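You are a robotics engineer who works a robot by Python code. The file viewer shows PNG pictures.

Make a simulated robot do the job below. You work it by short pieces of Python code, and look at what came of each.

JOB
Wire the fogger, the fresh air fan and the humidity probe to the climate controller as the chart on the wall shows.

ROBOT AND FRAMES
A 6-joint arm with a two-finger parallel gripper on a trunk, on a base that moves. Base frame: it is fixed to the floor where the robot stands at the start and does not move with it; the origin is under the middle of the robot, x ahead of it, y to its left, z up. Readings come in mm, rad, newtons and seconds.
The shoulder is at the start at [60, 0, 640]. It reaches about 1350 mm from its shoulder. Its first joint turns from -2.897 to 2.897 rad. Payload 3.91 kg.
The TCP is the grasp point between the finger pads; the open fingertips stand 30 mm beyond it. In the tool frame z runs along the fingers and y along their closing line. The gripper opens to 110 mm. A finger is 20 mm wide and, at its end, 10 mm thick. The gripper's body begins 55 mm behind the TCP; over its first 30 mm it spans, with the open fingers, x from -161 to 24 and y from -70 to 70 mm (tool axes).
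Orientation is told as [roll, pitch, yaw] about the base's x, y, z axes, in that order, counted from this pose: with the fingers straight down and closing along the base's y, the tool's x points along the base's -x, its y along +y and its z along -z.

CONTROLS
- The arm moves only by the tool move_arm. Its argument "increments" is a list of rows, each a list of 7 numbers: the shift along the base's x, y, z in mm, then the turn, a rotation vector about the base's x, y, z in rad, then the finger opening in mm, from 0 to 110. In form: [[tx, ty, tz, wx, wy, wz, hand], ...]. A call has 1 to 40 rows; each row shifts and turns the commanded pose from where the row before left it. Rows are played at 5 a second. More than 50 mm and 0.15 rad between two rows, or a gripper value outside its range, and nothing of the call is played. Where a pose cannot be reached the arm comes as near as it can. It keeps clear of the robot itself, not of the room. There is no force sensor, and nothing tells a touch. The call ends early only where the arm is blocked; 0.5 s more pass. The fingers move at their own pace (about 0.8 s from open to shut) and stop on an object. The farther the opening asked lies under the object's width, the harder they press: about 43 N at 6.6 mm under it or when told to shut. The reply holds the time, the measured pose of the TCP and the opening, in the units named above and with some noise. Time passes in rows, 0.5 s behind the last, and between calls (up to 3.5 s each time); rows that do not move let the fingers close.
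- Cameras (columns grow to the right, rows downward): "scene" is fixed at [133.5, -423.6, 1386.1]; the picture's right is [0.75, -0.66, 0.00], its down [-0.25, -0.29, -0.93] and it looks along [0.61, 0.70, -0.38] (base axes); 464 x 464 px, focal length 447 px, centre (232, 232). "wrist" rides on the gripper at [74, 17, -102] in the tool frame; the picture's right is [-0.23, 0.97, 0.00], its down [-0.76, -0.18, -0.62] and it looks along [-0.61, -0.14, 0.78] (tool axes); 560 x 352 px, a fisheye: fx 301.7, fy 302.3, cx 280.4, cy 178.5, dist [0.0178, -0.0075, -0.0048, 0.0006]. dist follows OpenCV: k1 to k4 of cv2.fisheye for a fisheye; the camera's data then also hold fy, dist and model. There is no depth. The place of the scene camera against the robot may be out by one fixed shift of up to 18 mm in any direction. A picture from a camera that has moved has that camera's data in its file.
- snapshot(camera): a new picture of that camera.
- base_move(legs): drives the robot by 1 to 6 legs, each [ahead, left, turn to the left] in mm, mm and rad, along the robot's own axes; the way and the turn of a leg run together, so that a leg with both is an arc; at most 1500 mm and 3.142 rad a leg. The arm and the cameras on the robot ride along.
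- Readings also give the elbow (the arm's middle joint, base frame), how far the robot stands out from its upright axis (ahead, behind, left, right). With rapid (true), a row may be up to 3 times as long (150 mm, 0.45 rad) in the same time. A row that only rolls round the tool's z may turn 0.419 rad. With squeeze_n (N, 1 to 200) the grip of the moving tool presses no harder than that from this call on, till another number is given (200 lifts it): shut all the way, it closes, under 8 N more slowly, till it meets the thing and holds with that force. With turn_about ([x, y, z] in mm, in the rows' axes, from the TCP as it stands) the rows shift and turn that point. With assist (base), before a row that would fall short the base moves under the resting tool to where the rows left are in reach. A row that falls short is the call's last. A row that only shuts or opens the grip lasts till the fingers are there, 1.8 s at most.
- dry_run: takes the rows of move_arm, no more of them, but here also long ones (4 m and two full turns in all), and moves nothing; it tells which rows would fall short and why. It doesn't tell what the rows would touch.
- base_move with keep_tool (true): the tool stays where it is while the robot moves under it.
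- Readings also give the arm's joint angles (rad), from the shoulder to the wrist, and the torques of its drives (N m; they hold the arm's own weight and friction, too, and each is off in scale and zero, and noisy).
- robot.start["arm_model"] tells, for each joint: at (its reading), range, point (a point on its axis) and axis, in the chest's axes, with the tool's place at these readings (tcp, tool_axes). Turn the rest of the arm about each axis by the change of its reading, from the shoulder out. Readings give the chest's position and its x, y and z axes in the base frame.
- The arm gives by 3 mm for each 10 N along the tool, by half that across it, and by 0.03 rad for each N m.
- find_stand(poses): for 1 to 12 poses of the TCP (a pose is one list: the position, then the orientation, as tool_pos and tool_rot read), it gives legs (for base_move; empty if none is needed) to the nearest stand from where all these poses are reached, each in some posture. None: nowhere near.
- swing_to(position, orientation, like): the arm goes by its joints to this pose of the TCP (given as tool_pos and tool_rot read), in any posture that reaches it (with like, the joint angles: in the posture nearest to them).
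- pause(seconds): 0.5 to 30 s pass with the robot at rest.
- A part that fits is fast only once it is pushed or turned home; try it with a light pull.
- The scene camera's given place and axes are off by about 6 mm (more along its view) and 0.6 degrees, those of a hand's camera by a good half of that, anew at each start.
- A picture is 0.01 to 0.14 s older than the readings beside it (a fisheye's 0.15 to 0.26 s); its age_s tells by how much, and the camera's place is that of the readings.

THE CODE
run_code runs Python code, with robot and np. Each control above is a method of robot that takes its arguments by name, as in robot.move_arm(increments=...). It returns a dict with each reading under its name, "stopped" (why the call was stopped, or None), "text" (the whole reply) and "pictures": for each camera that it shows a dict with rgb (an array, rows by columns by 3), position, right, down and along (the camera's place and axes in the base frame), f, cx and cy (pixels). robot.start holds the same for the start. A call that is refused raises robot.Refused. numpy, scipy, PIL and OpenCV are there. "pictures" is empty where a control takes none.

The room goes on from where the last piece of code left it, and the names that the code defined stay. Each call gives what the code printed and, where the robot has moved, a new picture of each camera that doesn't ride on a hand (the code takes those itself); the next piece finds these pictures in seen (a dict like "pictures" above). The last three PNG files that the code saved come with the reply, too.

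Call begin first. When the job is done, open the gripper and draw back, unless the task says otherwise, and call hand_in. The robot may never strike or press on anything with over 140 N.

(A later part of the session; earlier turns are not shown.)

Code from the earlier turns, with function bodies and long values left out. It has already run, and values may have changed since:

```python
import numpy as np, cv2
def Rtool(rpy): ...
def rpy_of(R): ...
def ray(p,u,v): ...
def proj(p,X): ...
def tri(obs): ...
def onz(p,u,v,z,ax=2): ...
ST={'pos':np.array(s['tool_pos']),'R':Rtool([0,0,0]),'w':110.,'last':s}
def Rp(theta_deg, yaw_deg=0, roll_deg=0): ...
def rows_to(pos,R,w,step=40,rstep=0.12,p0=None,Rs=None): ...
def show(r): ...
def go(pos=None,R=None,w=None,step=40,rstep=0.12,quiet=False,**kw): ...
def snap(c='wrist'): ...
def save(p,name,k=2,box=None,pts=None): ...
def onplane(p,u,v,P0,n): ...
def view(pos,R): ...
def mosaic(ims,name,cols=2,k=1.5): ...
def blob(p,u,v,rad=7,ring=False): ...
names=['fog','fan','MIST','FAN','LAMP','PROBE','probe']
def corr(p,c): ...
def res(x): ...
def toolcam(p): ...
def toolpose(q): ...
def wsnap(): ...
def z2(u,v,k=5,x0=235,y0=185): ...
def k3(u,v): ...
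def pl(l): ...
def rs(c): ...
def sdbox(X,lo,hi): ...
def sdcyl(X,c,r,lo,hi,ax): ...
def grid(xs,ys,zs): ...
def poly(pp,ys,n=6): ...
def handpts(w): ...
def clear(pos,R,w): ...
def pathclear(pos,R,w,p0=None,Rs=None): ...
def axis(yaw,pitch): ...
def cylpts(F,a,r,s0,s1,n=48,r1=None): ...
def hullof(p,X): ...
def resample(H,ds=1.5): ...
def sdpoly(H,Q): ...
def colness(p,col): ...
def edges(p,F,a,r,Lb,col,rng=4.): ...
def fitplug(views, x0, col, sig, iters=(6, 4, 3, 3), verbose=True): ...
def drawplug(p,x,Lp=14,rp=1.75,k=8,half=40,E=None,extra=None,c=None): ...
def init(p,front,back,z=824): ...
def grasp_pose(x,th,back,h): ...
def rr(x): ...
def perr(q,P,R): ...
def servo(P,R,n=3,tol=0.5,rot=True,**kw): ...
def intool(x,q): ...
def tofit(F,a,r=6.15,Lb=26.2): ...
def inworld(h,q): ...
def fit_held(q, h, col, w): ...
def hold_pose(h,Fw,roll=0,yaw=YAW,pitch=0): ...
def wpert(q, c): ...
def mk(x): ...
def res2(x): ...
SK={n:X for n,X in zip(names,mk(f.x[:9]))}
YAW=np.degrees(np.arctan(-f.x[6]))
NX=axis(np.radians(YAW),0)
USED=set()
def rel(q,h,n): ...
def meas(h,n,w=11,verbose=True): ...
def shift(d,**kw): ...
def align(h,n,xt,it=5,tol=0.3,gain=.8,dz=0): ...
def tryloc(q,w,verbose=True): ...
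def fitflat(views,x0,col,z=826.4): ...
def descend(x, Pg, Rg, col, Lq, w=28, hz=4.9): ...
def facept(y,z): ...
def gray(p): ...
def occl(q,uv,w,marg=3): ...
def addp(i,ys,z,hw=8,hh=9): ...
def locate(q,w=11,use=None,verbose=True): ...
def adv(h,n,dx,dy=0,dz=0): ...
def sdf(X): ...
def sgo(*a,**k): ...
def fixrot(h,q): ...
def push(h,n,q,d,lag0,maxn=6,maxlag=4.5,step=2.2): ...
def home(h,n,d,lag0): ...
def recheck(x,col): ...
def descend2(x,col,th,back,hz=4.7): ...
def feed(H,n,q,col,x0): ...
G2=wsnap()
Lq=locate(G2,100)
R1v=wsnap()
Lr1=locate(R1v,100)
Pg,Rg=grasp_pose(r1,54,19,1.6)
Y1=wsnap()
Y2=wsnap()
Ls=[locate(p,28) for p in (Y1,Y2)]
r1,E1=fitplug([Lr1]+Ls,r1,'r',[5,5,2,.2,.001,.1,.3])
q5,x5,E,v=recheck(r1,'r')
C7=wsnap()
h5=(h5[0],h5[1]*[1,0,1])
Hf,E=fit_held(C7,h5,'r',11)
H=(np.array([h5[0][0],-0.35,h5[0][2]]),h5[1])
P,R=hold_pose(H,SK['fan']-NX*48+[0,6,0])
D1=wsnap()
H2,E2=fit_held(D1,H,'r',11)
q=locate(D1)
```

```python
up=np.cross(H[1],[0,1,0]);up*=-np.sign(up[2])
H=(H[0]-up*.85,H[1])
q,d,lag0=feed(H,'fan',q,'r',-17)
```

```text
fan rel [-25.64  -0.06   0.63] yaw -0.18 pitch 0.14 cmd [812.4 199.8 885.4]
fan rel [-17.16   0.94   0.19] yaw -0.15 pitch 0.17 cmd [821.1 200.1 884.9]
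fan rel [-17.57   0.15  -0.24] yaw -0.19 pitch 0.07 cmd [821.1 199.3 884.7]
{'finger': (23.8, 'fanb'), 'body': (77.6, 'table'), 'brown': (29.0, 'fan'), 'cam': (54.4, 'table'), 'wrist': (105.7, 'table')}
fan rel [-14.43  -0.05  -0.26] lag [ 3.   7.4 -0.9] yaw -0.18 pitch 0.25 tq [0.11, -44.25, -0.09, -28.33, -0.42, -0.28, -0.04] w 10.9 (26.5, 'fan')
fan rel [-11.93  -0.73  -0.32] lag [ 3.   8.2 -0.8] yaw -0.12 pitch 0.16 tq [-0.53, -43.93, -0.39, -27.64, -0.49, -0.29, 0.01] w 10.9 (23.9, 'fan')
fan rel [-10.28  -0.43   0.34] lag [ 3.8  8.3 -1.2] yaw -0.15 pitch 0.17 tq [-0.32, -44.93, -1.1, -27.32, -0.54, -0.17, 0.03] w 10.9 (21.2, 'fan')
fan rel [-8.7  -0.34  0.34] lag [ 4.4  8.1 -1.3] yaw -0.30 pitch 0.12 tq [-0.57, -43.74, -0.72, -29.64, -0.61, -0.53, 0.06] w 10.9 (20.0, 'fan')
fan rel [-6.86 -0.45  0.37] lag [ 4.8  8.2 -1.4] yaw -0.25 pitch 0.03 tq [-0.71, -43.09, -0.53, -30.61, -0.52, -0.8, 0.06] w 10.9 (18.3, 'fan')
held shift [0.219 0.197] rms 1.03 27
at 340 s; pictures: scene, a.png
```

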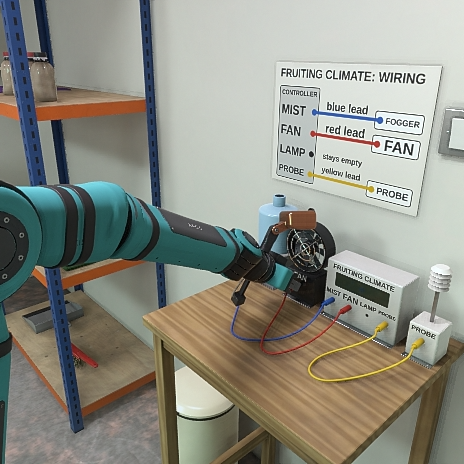

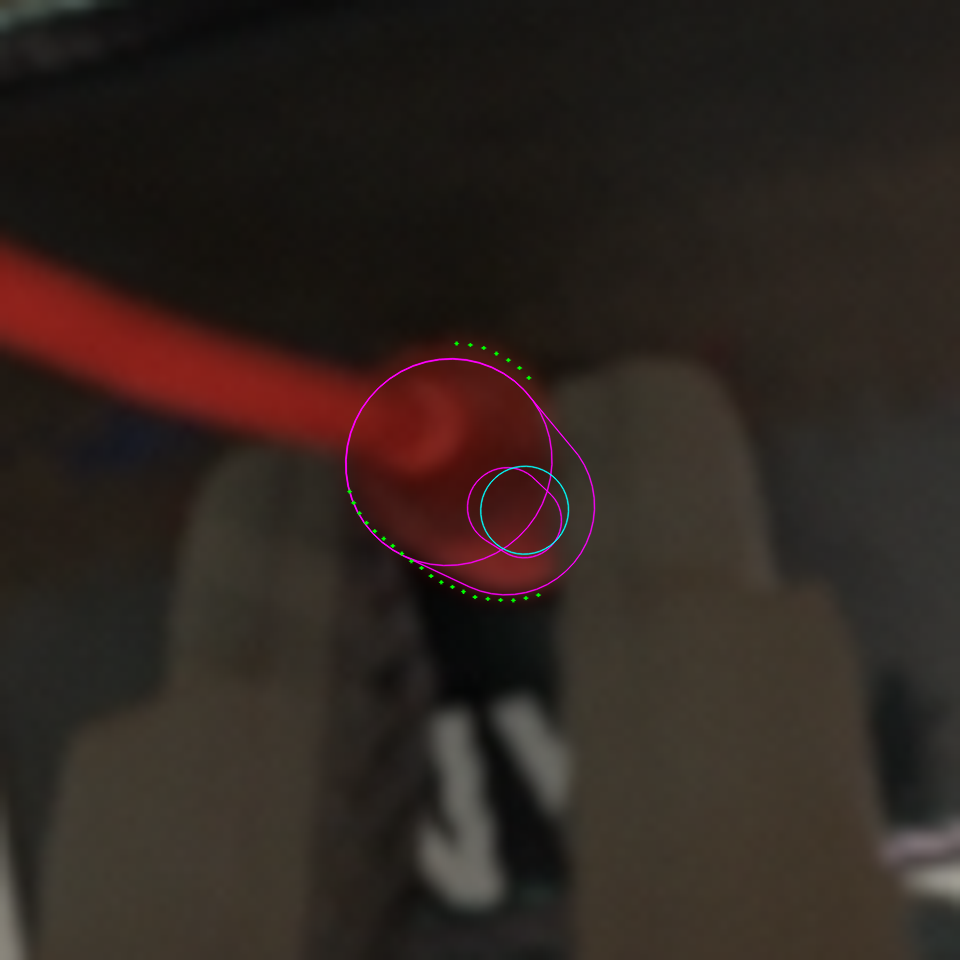

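```python
q,d,ok=home(H,'fan',d,lag0)
H3,E=fit_held(q,H,'r',11)
save(drawplug(q,inworld(H,q),10,2.75,E=E,half=60,extra=[hullof(q,cylpts(SK['fan'],NX,3.2,0,.1))]),'a.png',1);
```

```text
fan rel [-5.79 -0.15  0.4 ] lag [ 5.4  7.8 -1.5] yaw -0.42 pitch -0.19 tq [-0.51, -41.55, -0.45, -32.55, -0.73, -1.03, 0.0] w 10.9 (16.7, 'fan')
fan rel [-5.25 -0.23  0.35] lag [ 6.7  7.9 -1.4] yaw -0.33 pitch -0.08 tq [-0.85, -39.76, -0.54, -31.28, -0.71, -1.02, 0.08] w 10.9 (15.1, 'fan')
fan rel [-2.17 -0.23  0.37] lag [ 5.5  8.  -1.4] yaw -0.24 pitch -0.00 tq [0.23, -40.47, -0.31, -30.49, -0.56, -0.68, 0.0] w 10.9 (14.9, 'fan')
fan rel [-0.81 -0.22  0.39] lag [ 5.9  8.  -1.4] yaw -0.24 pitch 0.02 tq [0.43, -39.78, -0.66, -29.89, -0.55, -0.82, -0.05] w 10.9 (12.2, 'fan')
fan rel [-0.75 -0.21  0.39] lag [ 7.6  8.  -1.4] yaw -0.24 pitch -0.09 tq [0.85, -38.73, -0.28, -31.48, -0.58, -0.85, 0.07] w 10.9 (11.0, 'fan')
fan rel [-0.84 -0.21  0.35] lag [ 1.1  8.1 -1.1] yaw -0.17 pitch 0.44 tq [-1.39, -47.75, -0.28, -24.63, -0.21, 0.12, 0.01] w 10.9 (18.9, 'fan')
fan rel [-0.87 -0.22  0.36] lag [ 3.1  8.1 -1.1] yaw -0.16 pitch 0.36 tq [-0.3, -46.28, 0.02, -26.14, -0.1, 0.08, -0.01] w 10.9 (11.9, 'fan')
held shift [0.127 0.16 ] rms 1.05 27
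at 348 s; pictures: scene, a.png
```

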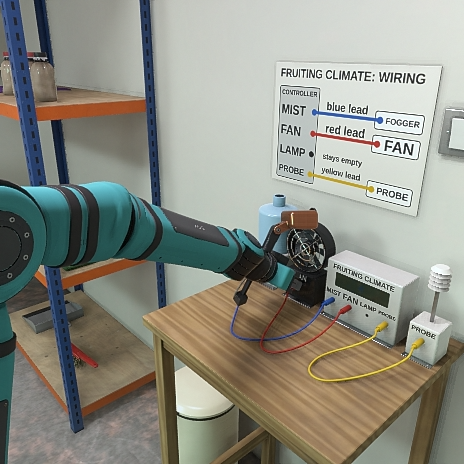

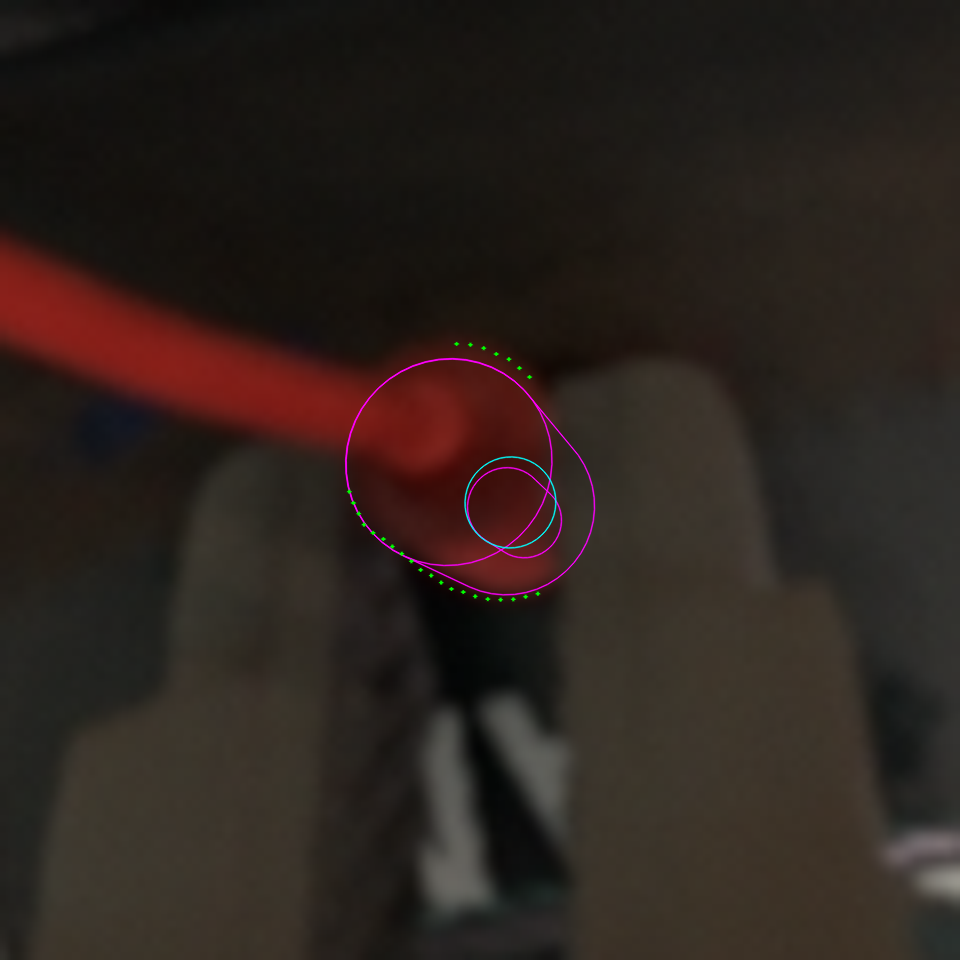

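```python
q,d=adv(H,'fan',3,0,0);q,d=adv(H,'fan',3,0,0);q,d=adv(H,'fan',-5.5,0,0)
go(w=28);go()
go(ST['pos']+[-10,0,12],step=8)
USED.add('fan')
sgo(ST['pos']+[-30,0,30],step=12,mf=0)
sgo([770,230,935],Rp(40,-35),w=110);F1=locate(wsnap(),110)
sgo([775,60,935],Rp(40,35));F2=locate(wsnap(),110)
sgo([775,10,935],Rp(40,-35));F3=locate(wsnap(),110)
sgo([775,-90,935],Rp(40,30));F4=locate(wsnap(),110)
cols=dict(fog='b',fan='r',MIST='b',FAN='r',PROBE='y',probe='y');ims=[]
for n,c in cols.items():
    vs=[]
    for p in (F1,F2,F3,F4):
        uv=proj(p,cylpts(SK[n],NX,6.5,-28,0));tq=toolcam(p)
        Hs=[hullof(tq,grid([-10,10],[sg*55,sg*71],[31,-55])) for sg in(-1,1)]
        if uv[:,0].min()>5 and uv[:,0].max()<555 and uv[:,1].min()>5 and (uv[:,1]<262-uv[:,0]*.155).all() and min(sdpoly(h,uv).min() for h in Hs)>1: vs.append(p)
    x,E=fitplug(vs,tofit(SK[n],NX),c,[5,.1,.1,.03,.03,.3,.1],verbose=False);print(n,len(vs),'gap to face',round(-(x[:3]-SK[n])@NX,2),np.degrees(x[3:5]).round(1))
    p=min(vs,key=lambda p:abs((SK[n]-p['position'])@NX)/np.linalg.norm(SK[n]-p['position'])*np.linalg.norm(SK[n]-p['position'])**.7)
    ims.append(drawplug(p,tofit(SK[n],NX),.1,2,k=8,half=32))
mosaic(ims,'m.png',3,1);save(F2,'a.png',3);
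```

```text
fan rel [-0.85 -0.28  0.41] lag [ 5.9  8.1 -1.5] yaw -0.20 pitch -0.07 tq [0.65, -41.44, -0.4, -30.56, -0.67, -0.64, -0.09] w 10.9 (10.8, 'fan')
fan rel [-0.75 -0.27  0.41] lag [ 8.7  8.1 -1.5] yaw -0.20 pitch -0.19 tq [1.21, -39.84, -0.37, -32.69, -0.71, -0.99, -0.07] w 10.9 (9.7, 'fan')
fan rel [-0.77 -0.22  0.38] lag [ 3.4  8.1 -1.3] yaw -0.16 pitch 0.08 tq [-0.45, -43.57, -0.49, -27.82, -0.49, -0.34, 0.05] w 10.9 (17.3, 'fan')
t 351.7 pos [835.2, 193.9, 883.2] rot [0.007, -0.944, 0.017] w 27.8 stopped None | cmd [837.7 200.1 885.2] q [-0.304, 0.14, 0.0, 1.913, -0.962, 0.276, 1.114]
t 352.0 pos [835.1, 193.9, 883.3] rot [0.005, -0.943, 0.018] w 27.8 stopped None | cmd [837.7 200.1 885.2] q [-0.304, 0.14, 0.0, 1.913, -0.963, 0.276, 1.114]
t 353.0 pos [825.3, 194.0, 896.6] rot [0.004, -0.945, 0.02] w 27.8 stopped None | cmd [827.7 200.1 897.2] q [-0.307, 0.117, 0.0, 1.916, -0.915, 0.29, 1.065]
t 354.2 pos [794.7, 194.2, 926.9] rot [0.005, -0.944, 0.016] w 27.8 stopped None | cmd [797.7 200.1 927.2] q [-0.323, 0.052, 0.0, 1.937, -0.831, 0.33, 0.984]
t 355.8 pos [767.8, 224.0, 935.0] rot [0.001, -0.697, -0.612] w 110.1 stopped None | cmd [770. 230. 935.] q [-0.464, 0.145, 0.0, 1.742, -0.728, 1.011, 1.398]
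 loc [350, 340, 330, 310, 300, 289, 207, 193, 179, 353] [ 0.38 -0.3  -0.19] [-0.1  0.   0.1] res [ 0.  -0.3 -0.  -0.2 -0.1 -0.1 -0.1  0.3 -0.1  0.5 -0.1  0.5 -0.1  0.3  0.2 -0.1  0.2 -0.7 -0.  -0.2]
t 359.0 pos [773.0, 53.2, 934.1] rot [0.011, -0.699, 0.608] w 110.1 stopped None | cmd [775.  60. 935.] q [0.038, 0.042, 0.0, 1.862, 0.62, 0.749, -1.009]
 loc ['LAMP', 207, 193, 179, 108, 95, 82, 63, 50, 38, -40, -50, -96, -108] [-0.97  0.56  0.62] [ 0.3 -0.  -0.2] res [-0.4 -0.1 -0.3  0.1 -0.3 -0.6  0.2 -0.7  0.2  1.5  0.   0.1  0.2 -0.   0.3  0.4  0.4  0.2  0.5  0.3 -0.3 -0.  -0.3 -0.3  0.1 -0.4 -0.  -0.1]
t 362.3 pos [773.6, 2.9, 934.5] rot [0.011, -0.694, -0.617] w 110.1 stopped None | cmd [775.  10. 935.] q [-0.127, 0.047, 0.0, 1.857, -0.646, 0.789, 1.101]
 loc ['LAMP', 108, 95, 82, 63, 50, 8, -40, -50] [-0.33 -0.47 -1.22] [-0.1  0.2 -0.2] res [ 0.6 -0.1  0.2  0.3 -0.2 -0.1 -0.3 -0.3 -0.2 -0.2 -0.   0.2  0.1  0.3 -0.3  0.1 -0.3 -0.1]
t 365.4 pos [772.9, -97.1, 935.1] rot [0.008, -0.693, 0.521] w 110.1 stopped None | cmd [775. -90. 935.] q [0.269, 0.066, 0.0, 1.834, 0.67, 0.834, -1.152]
 loc ['LAMP', 50, 38, 22, 8, -40, -50, -96, -108, -120] [-1.66 -0.19  0.08] [1.4 0.1 0.1] res [-0.8 -0.3  0.6  0.8  0.6  0.6  0.4  0.1  0.3  0.3 -0.2 -0.1 -0.3 -0.3 -0.  -0.3  0.  -0.2 -0.1 -0.2]
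fog 2 gap to face 1.33 [ 1.5 -1.6]
fan 3 gap to face 1.14 [0.6 1.2]
MIST 3 gap to face 1.32 [ 1.4 -2.2]
FAN 3 gap to face 1.04 [1.4 0.2]
PROBE 3 gap to face 1.41 [ 1.1 -0.8]
probe 2 gap to face 1.1 [ 1.2 -1.4]
at 366 s; pictures: scene, m.png, a.png
```

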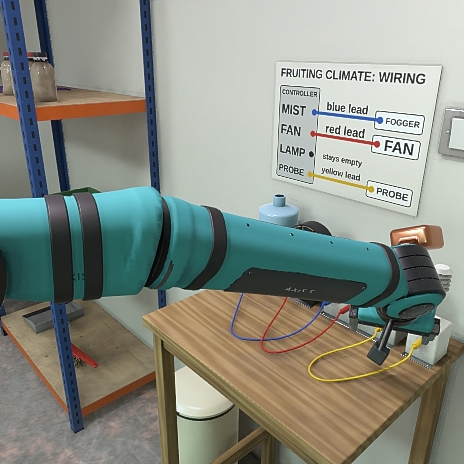

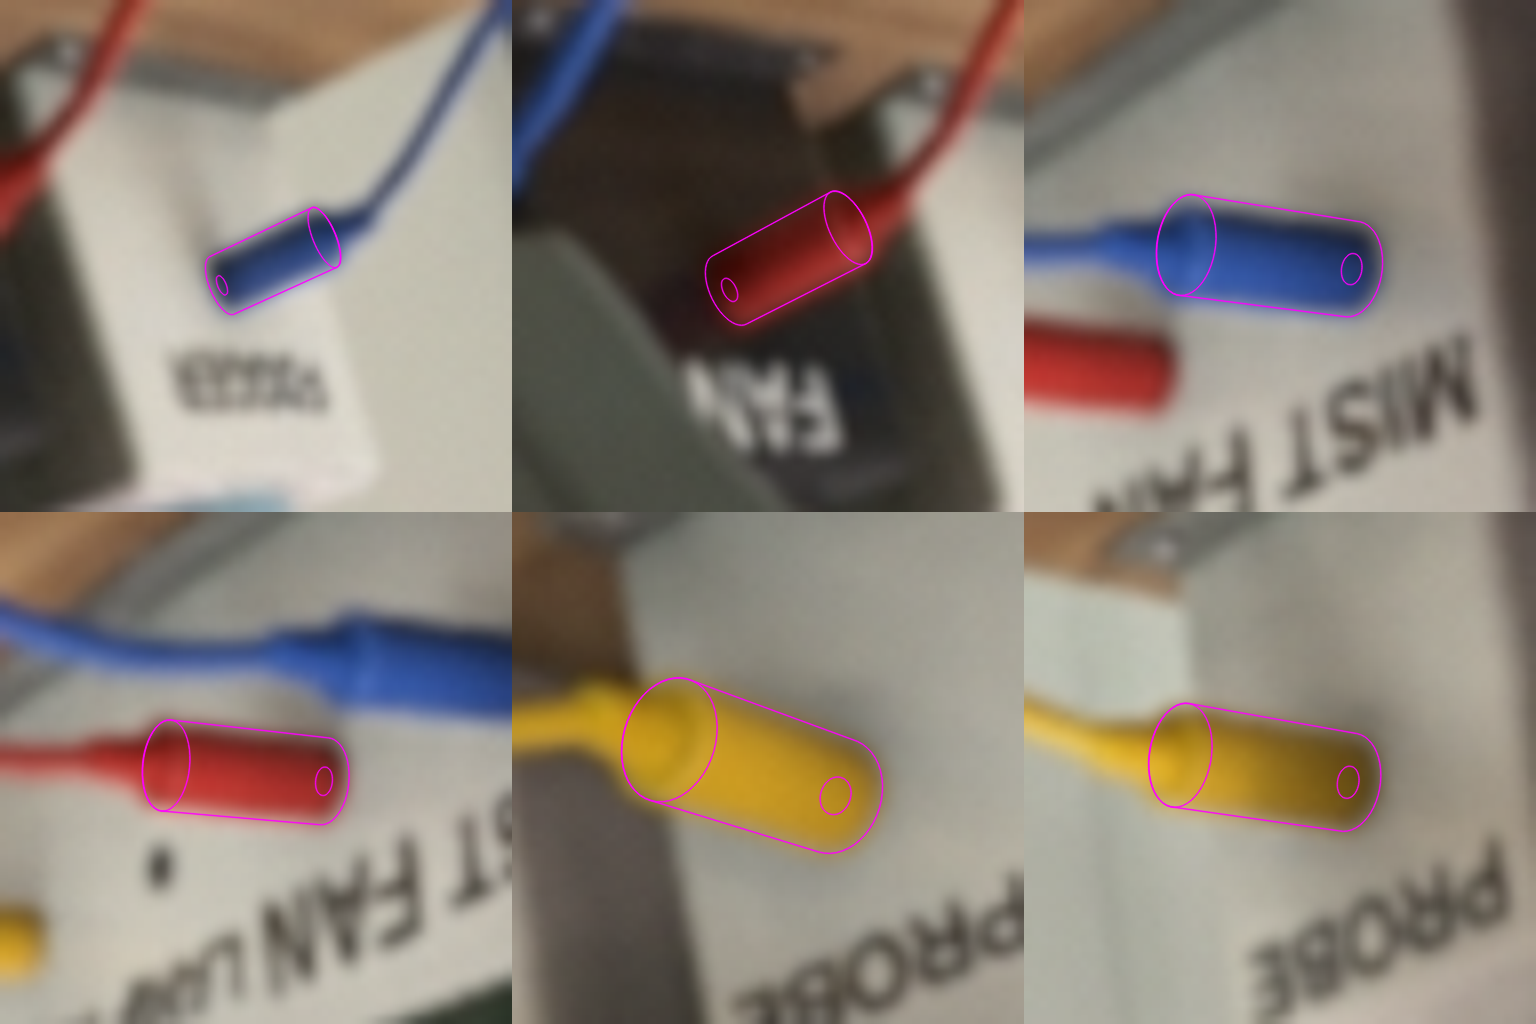

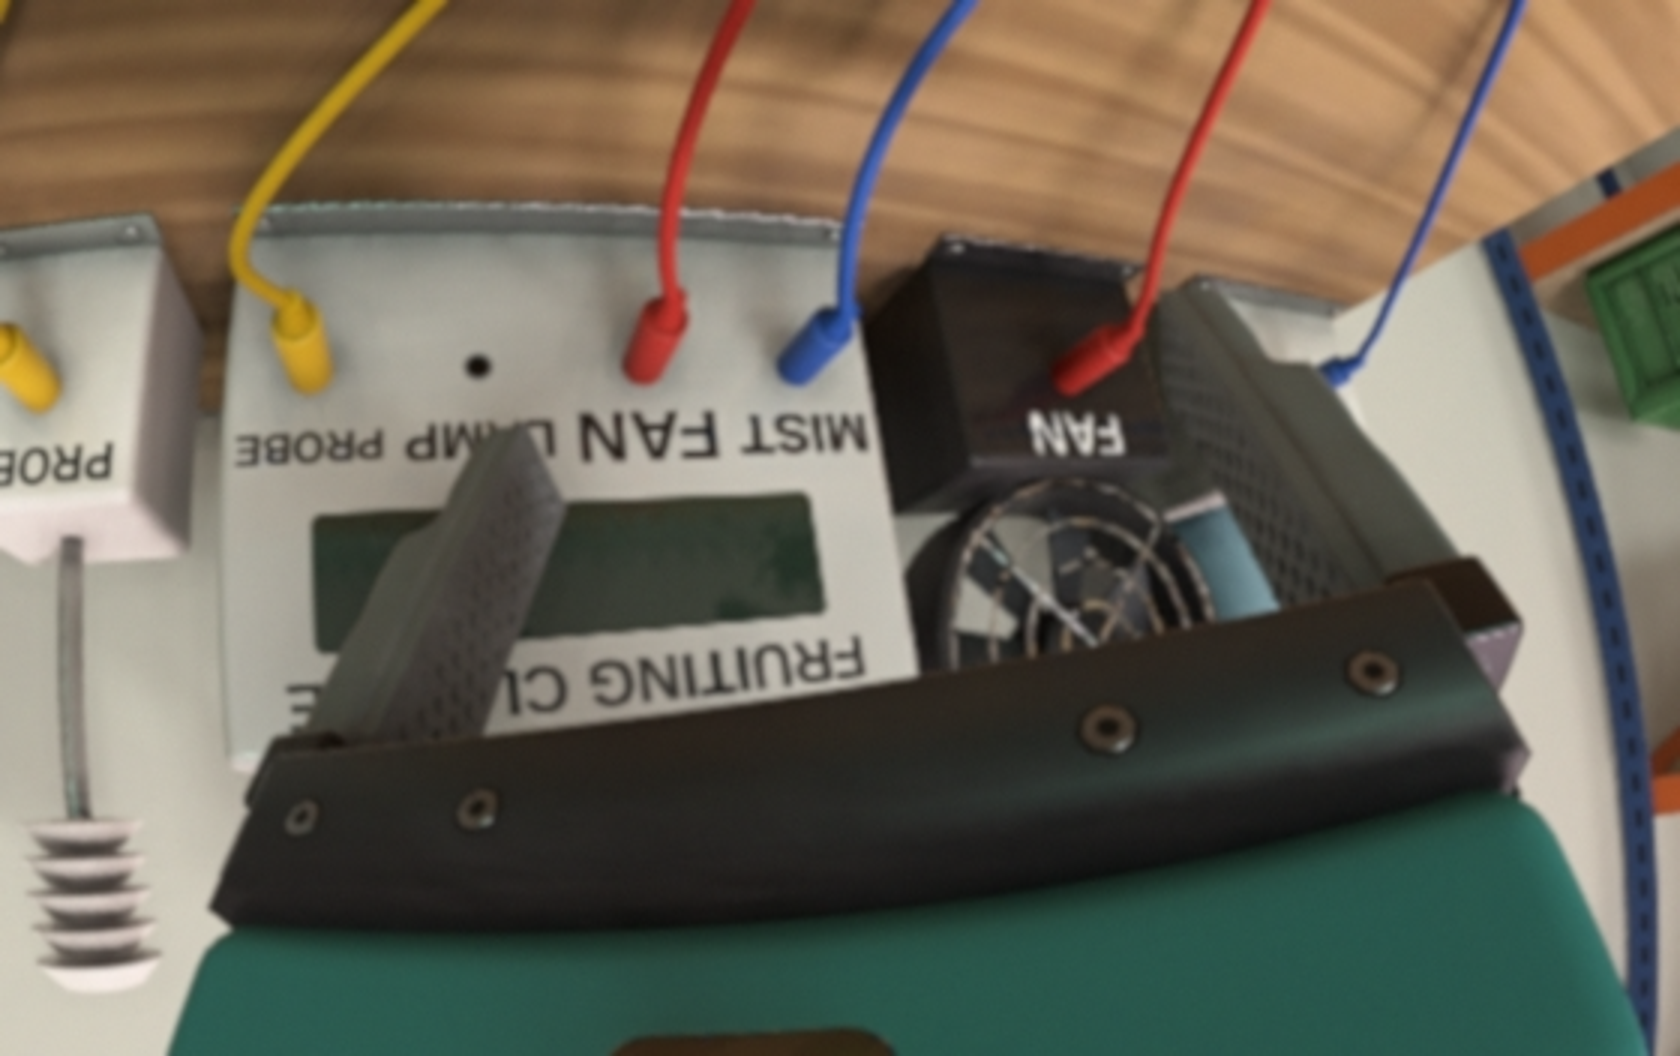

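```python
sgo([680,-40,1020],Rp(30,10))
sgo([470,300,1150],Rp(0,0),w=110)
robot.pause(seconds=3)
Sf=snap('scene');save(Sf,'a.png',3);save(Sf,'b.png',5,box=(215,185,464,400));
```

```text
t 367.4 pos [678.7, -47.4, 1018.7] rot [0.003, -0.517, 0.17] w 110.1 stopped None | cmd [ 680.  -40. 1020.] q [0.126, -0.126, 0.0, 1.847, 0.185, 0.932, -0.372]
t 370.0 pos [467.7, 295.2, 1147.1] rot [0.0, 0.001, 0.0] w 110.1 stopped None | cmd [ 470.  300. 1150.] q [-0.627, -0.138, 0.0, 1.571, 0.0, 1.707, 0.628]
at 373 s; pictures: scene, a.png, b.png
```

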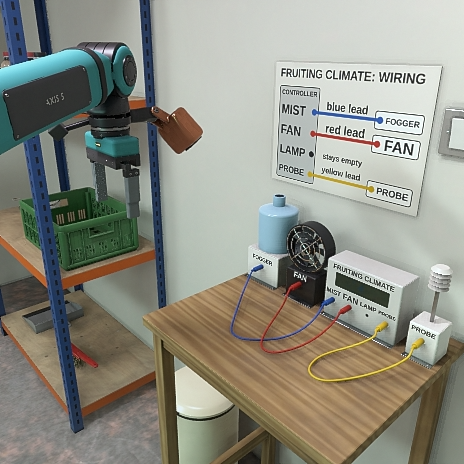

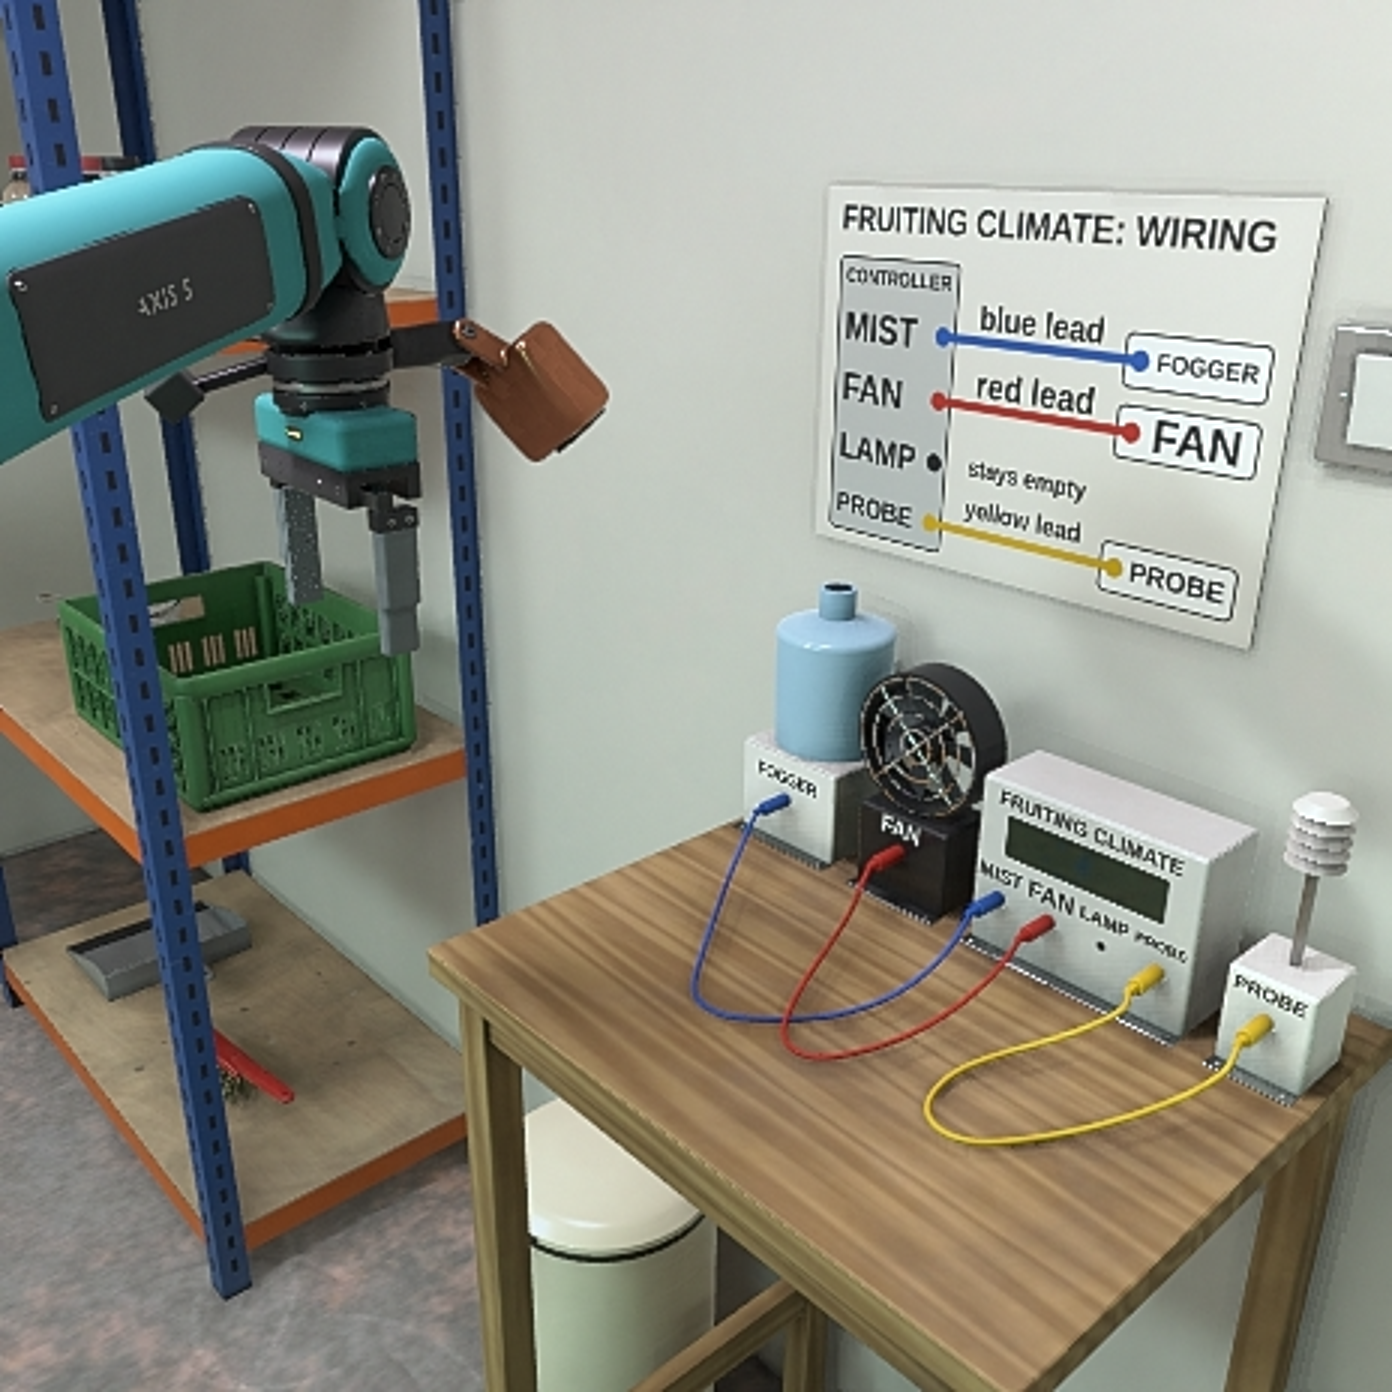

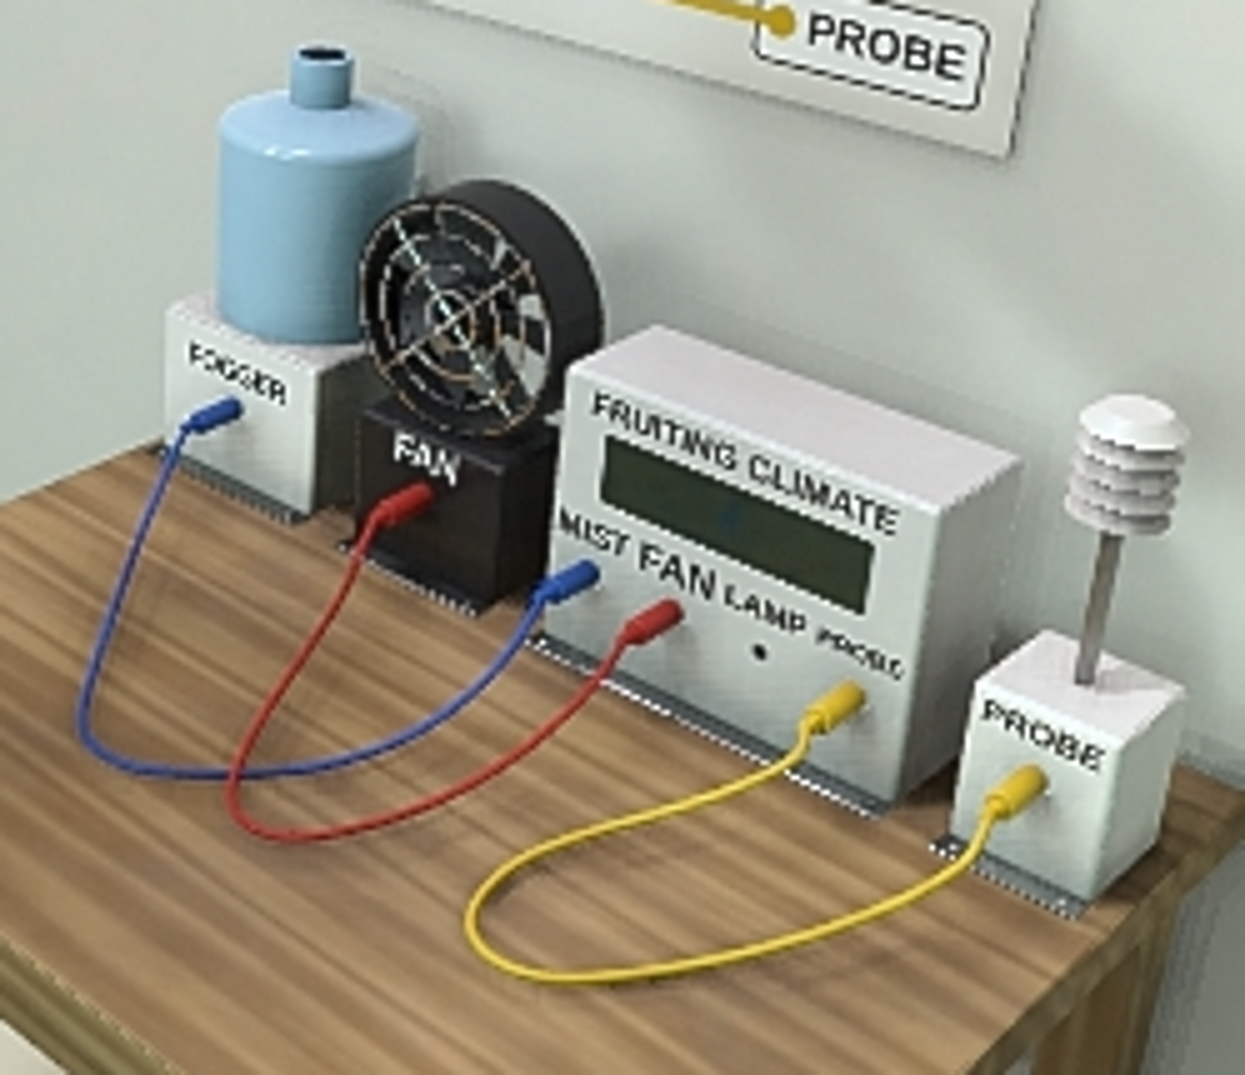

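Request:
hand_in()

```text
Handed in.
```

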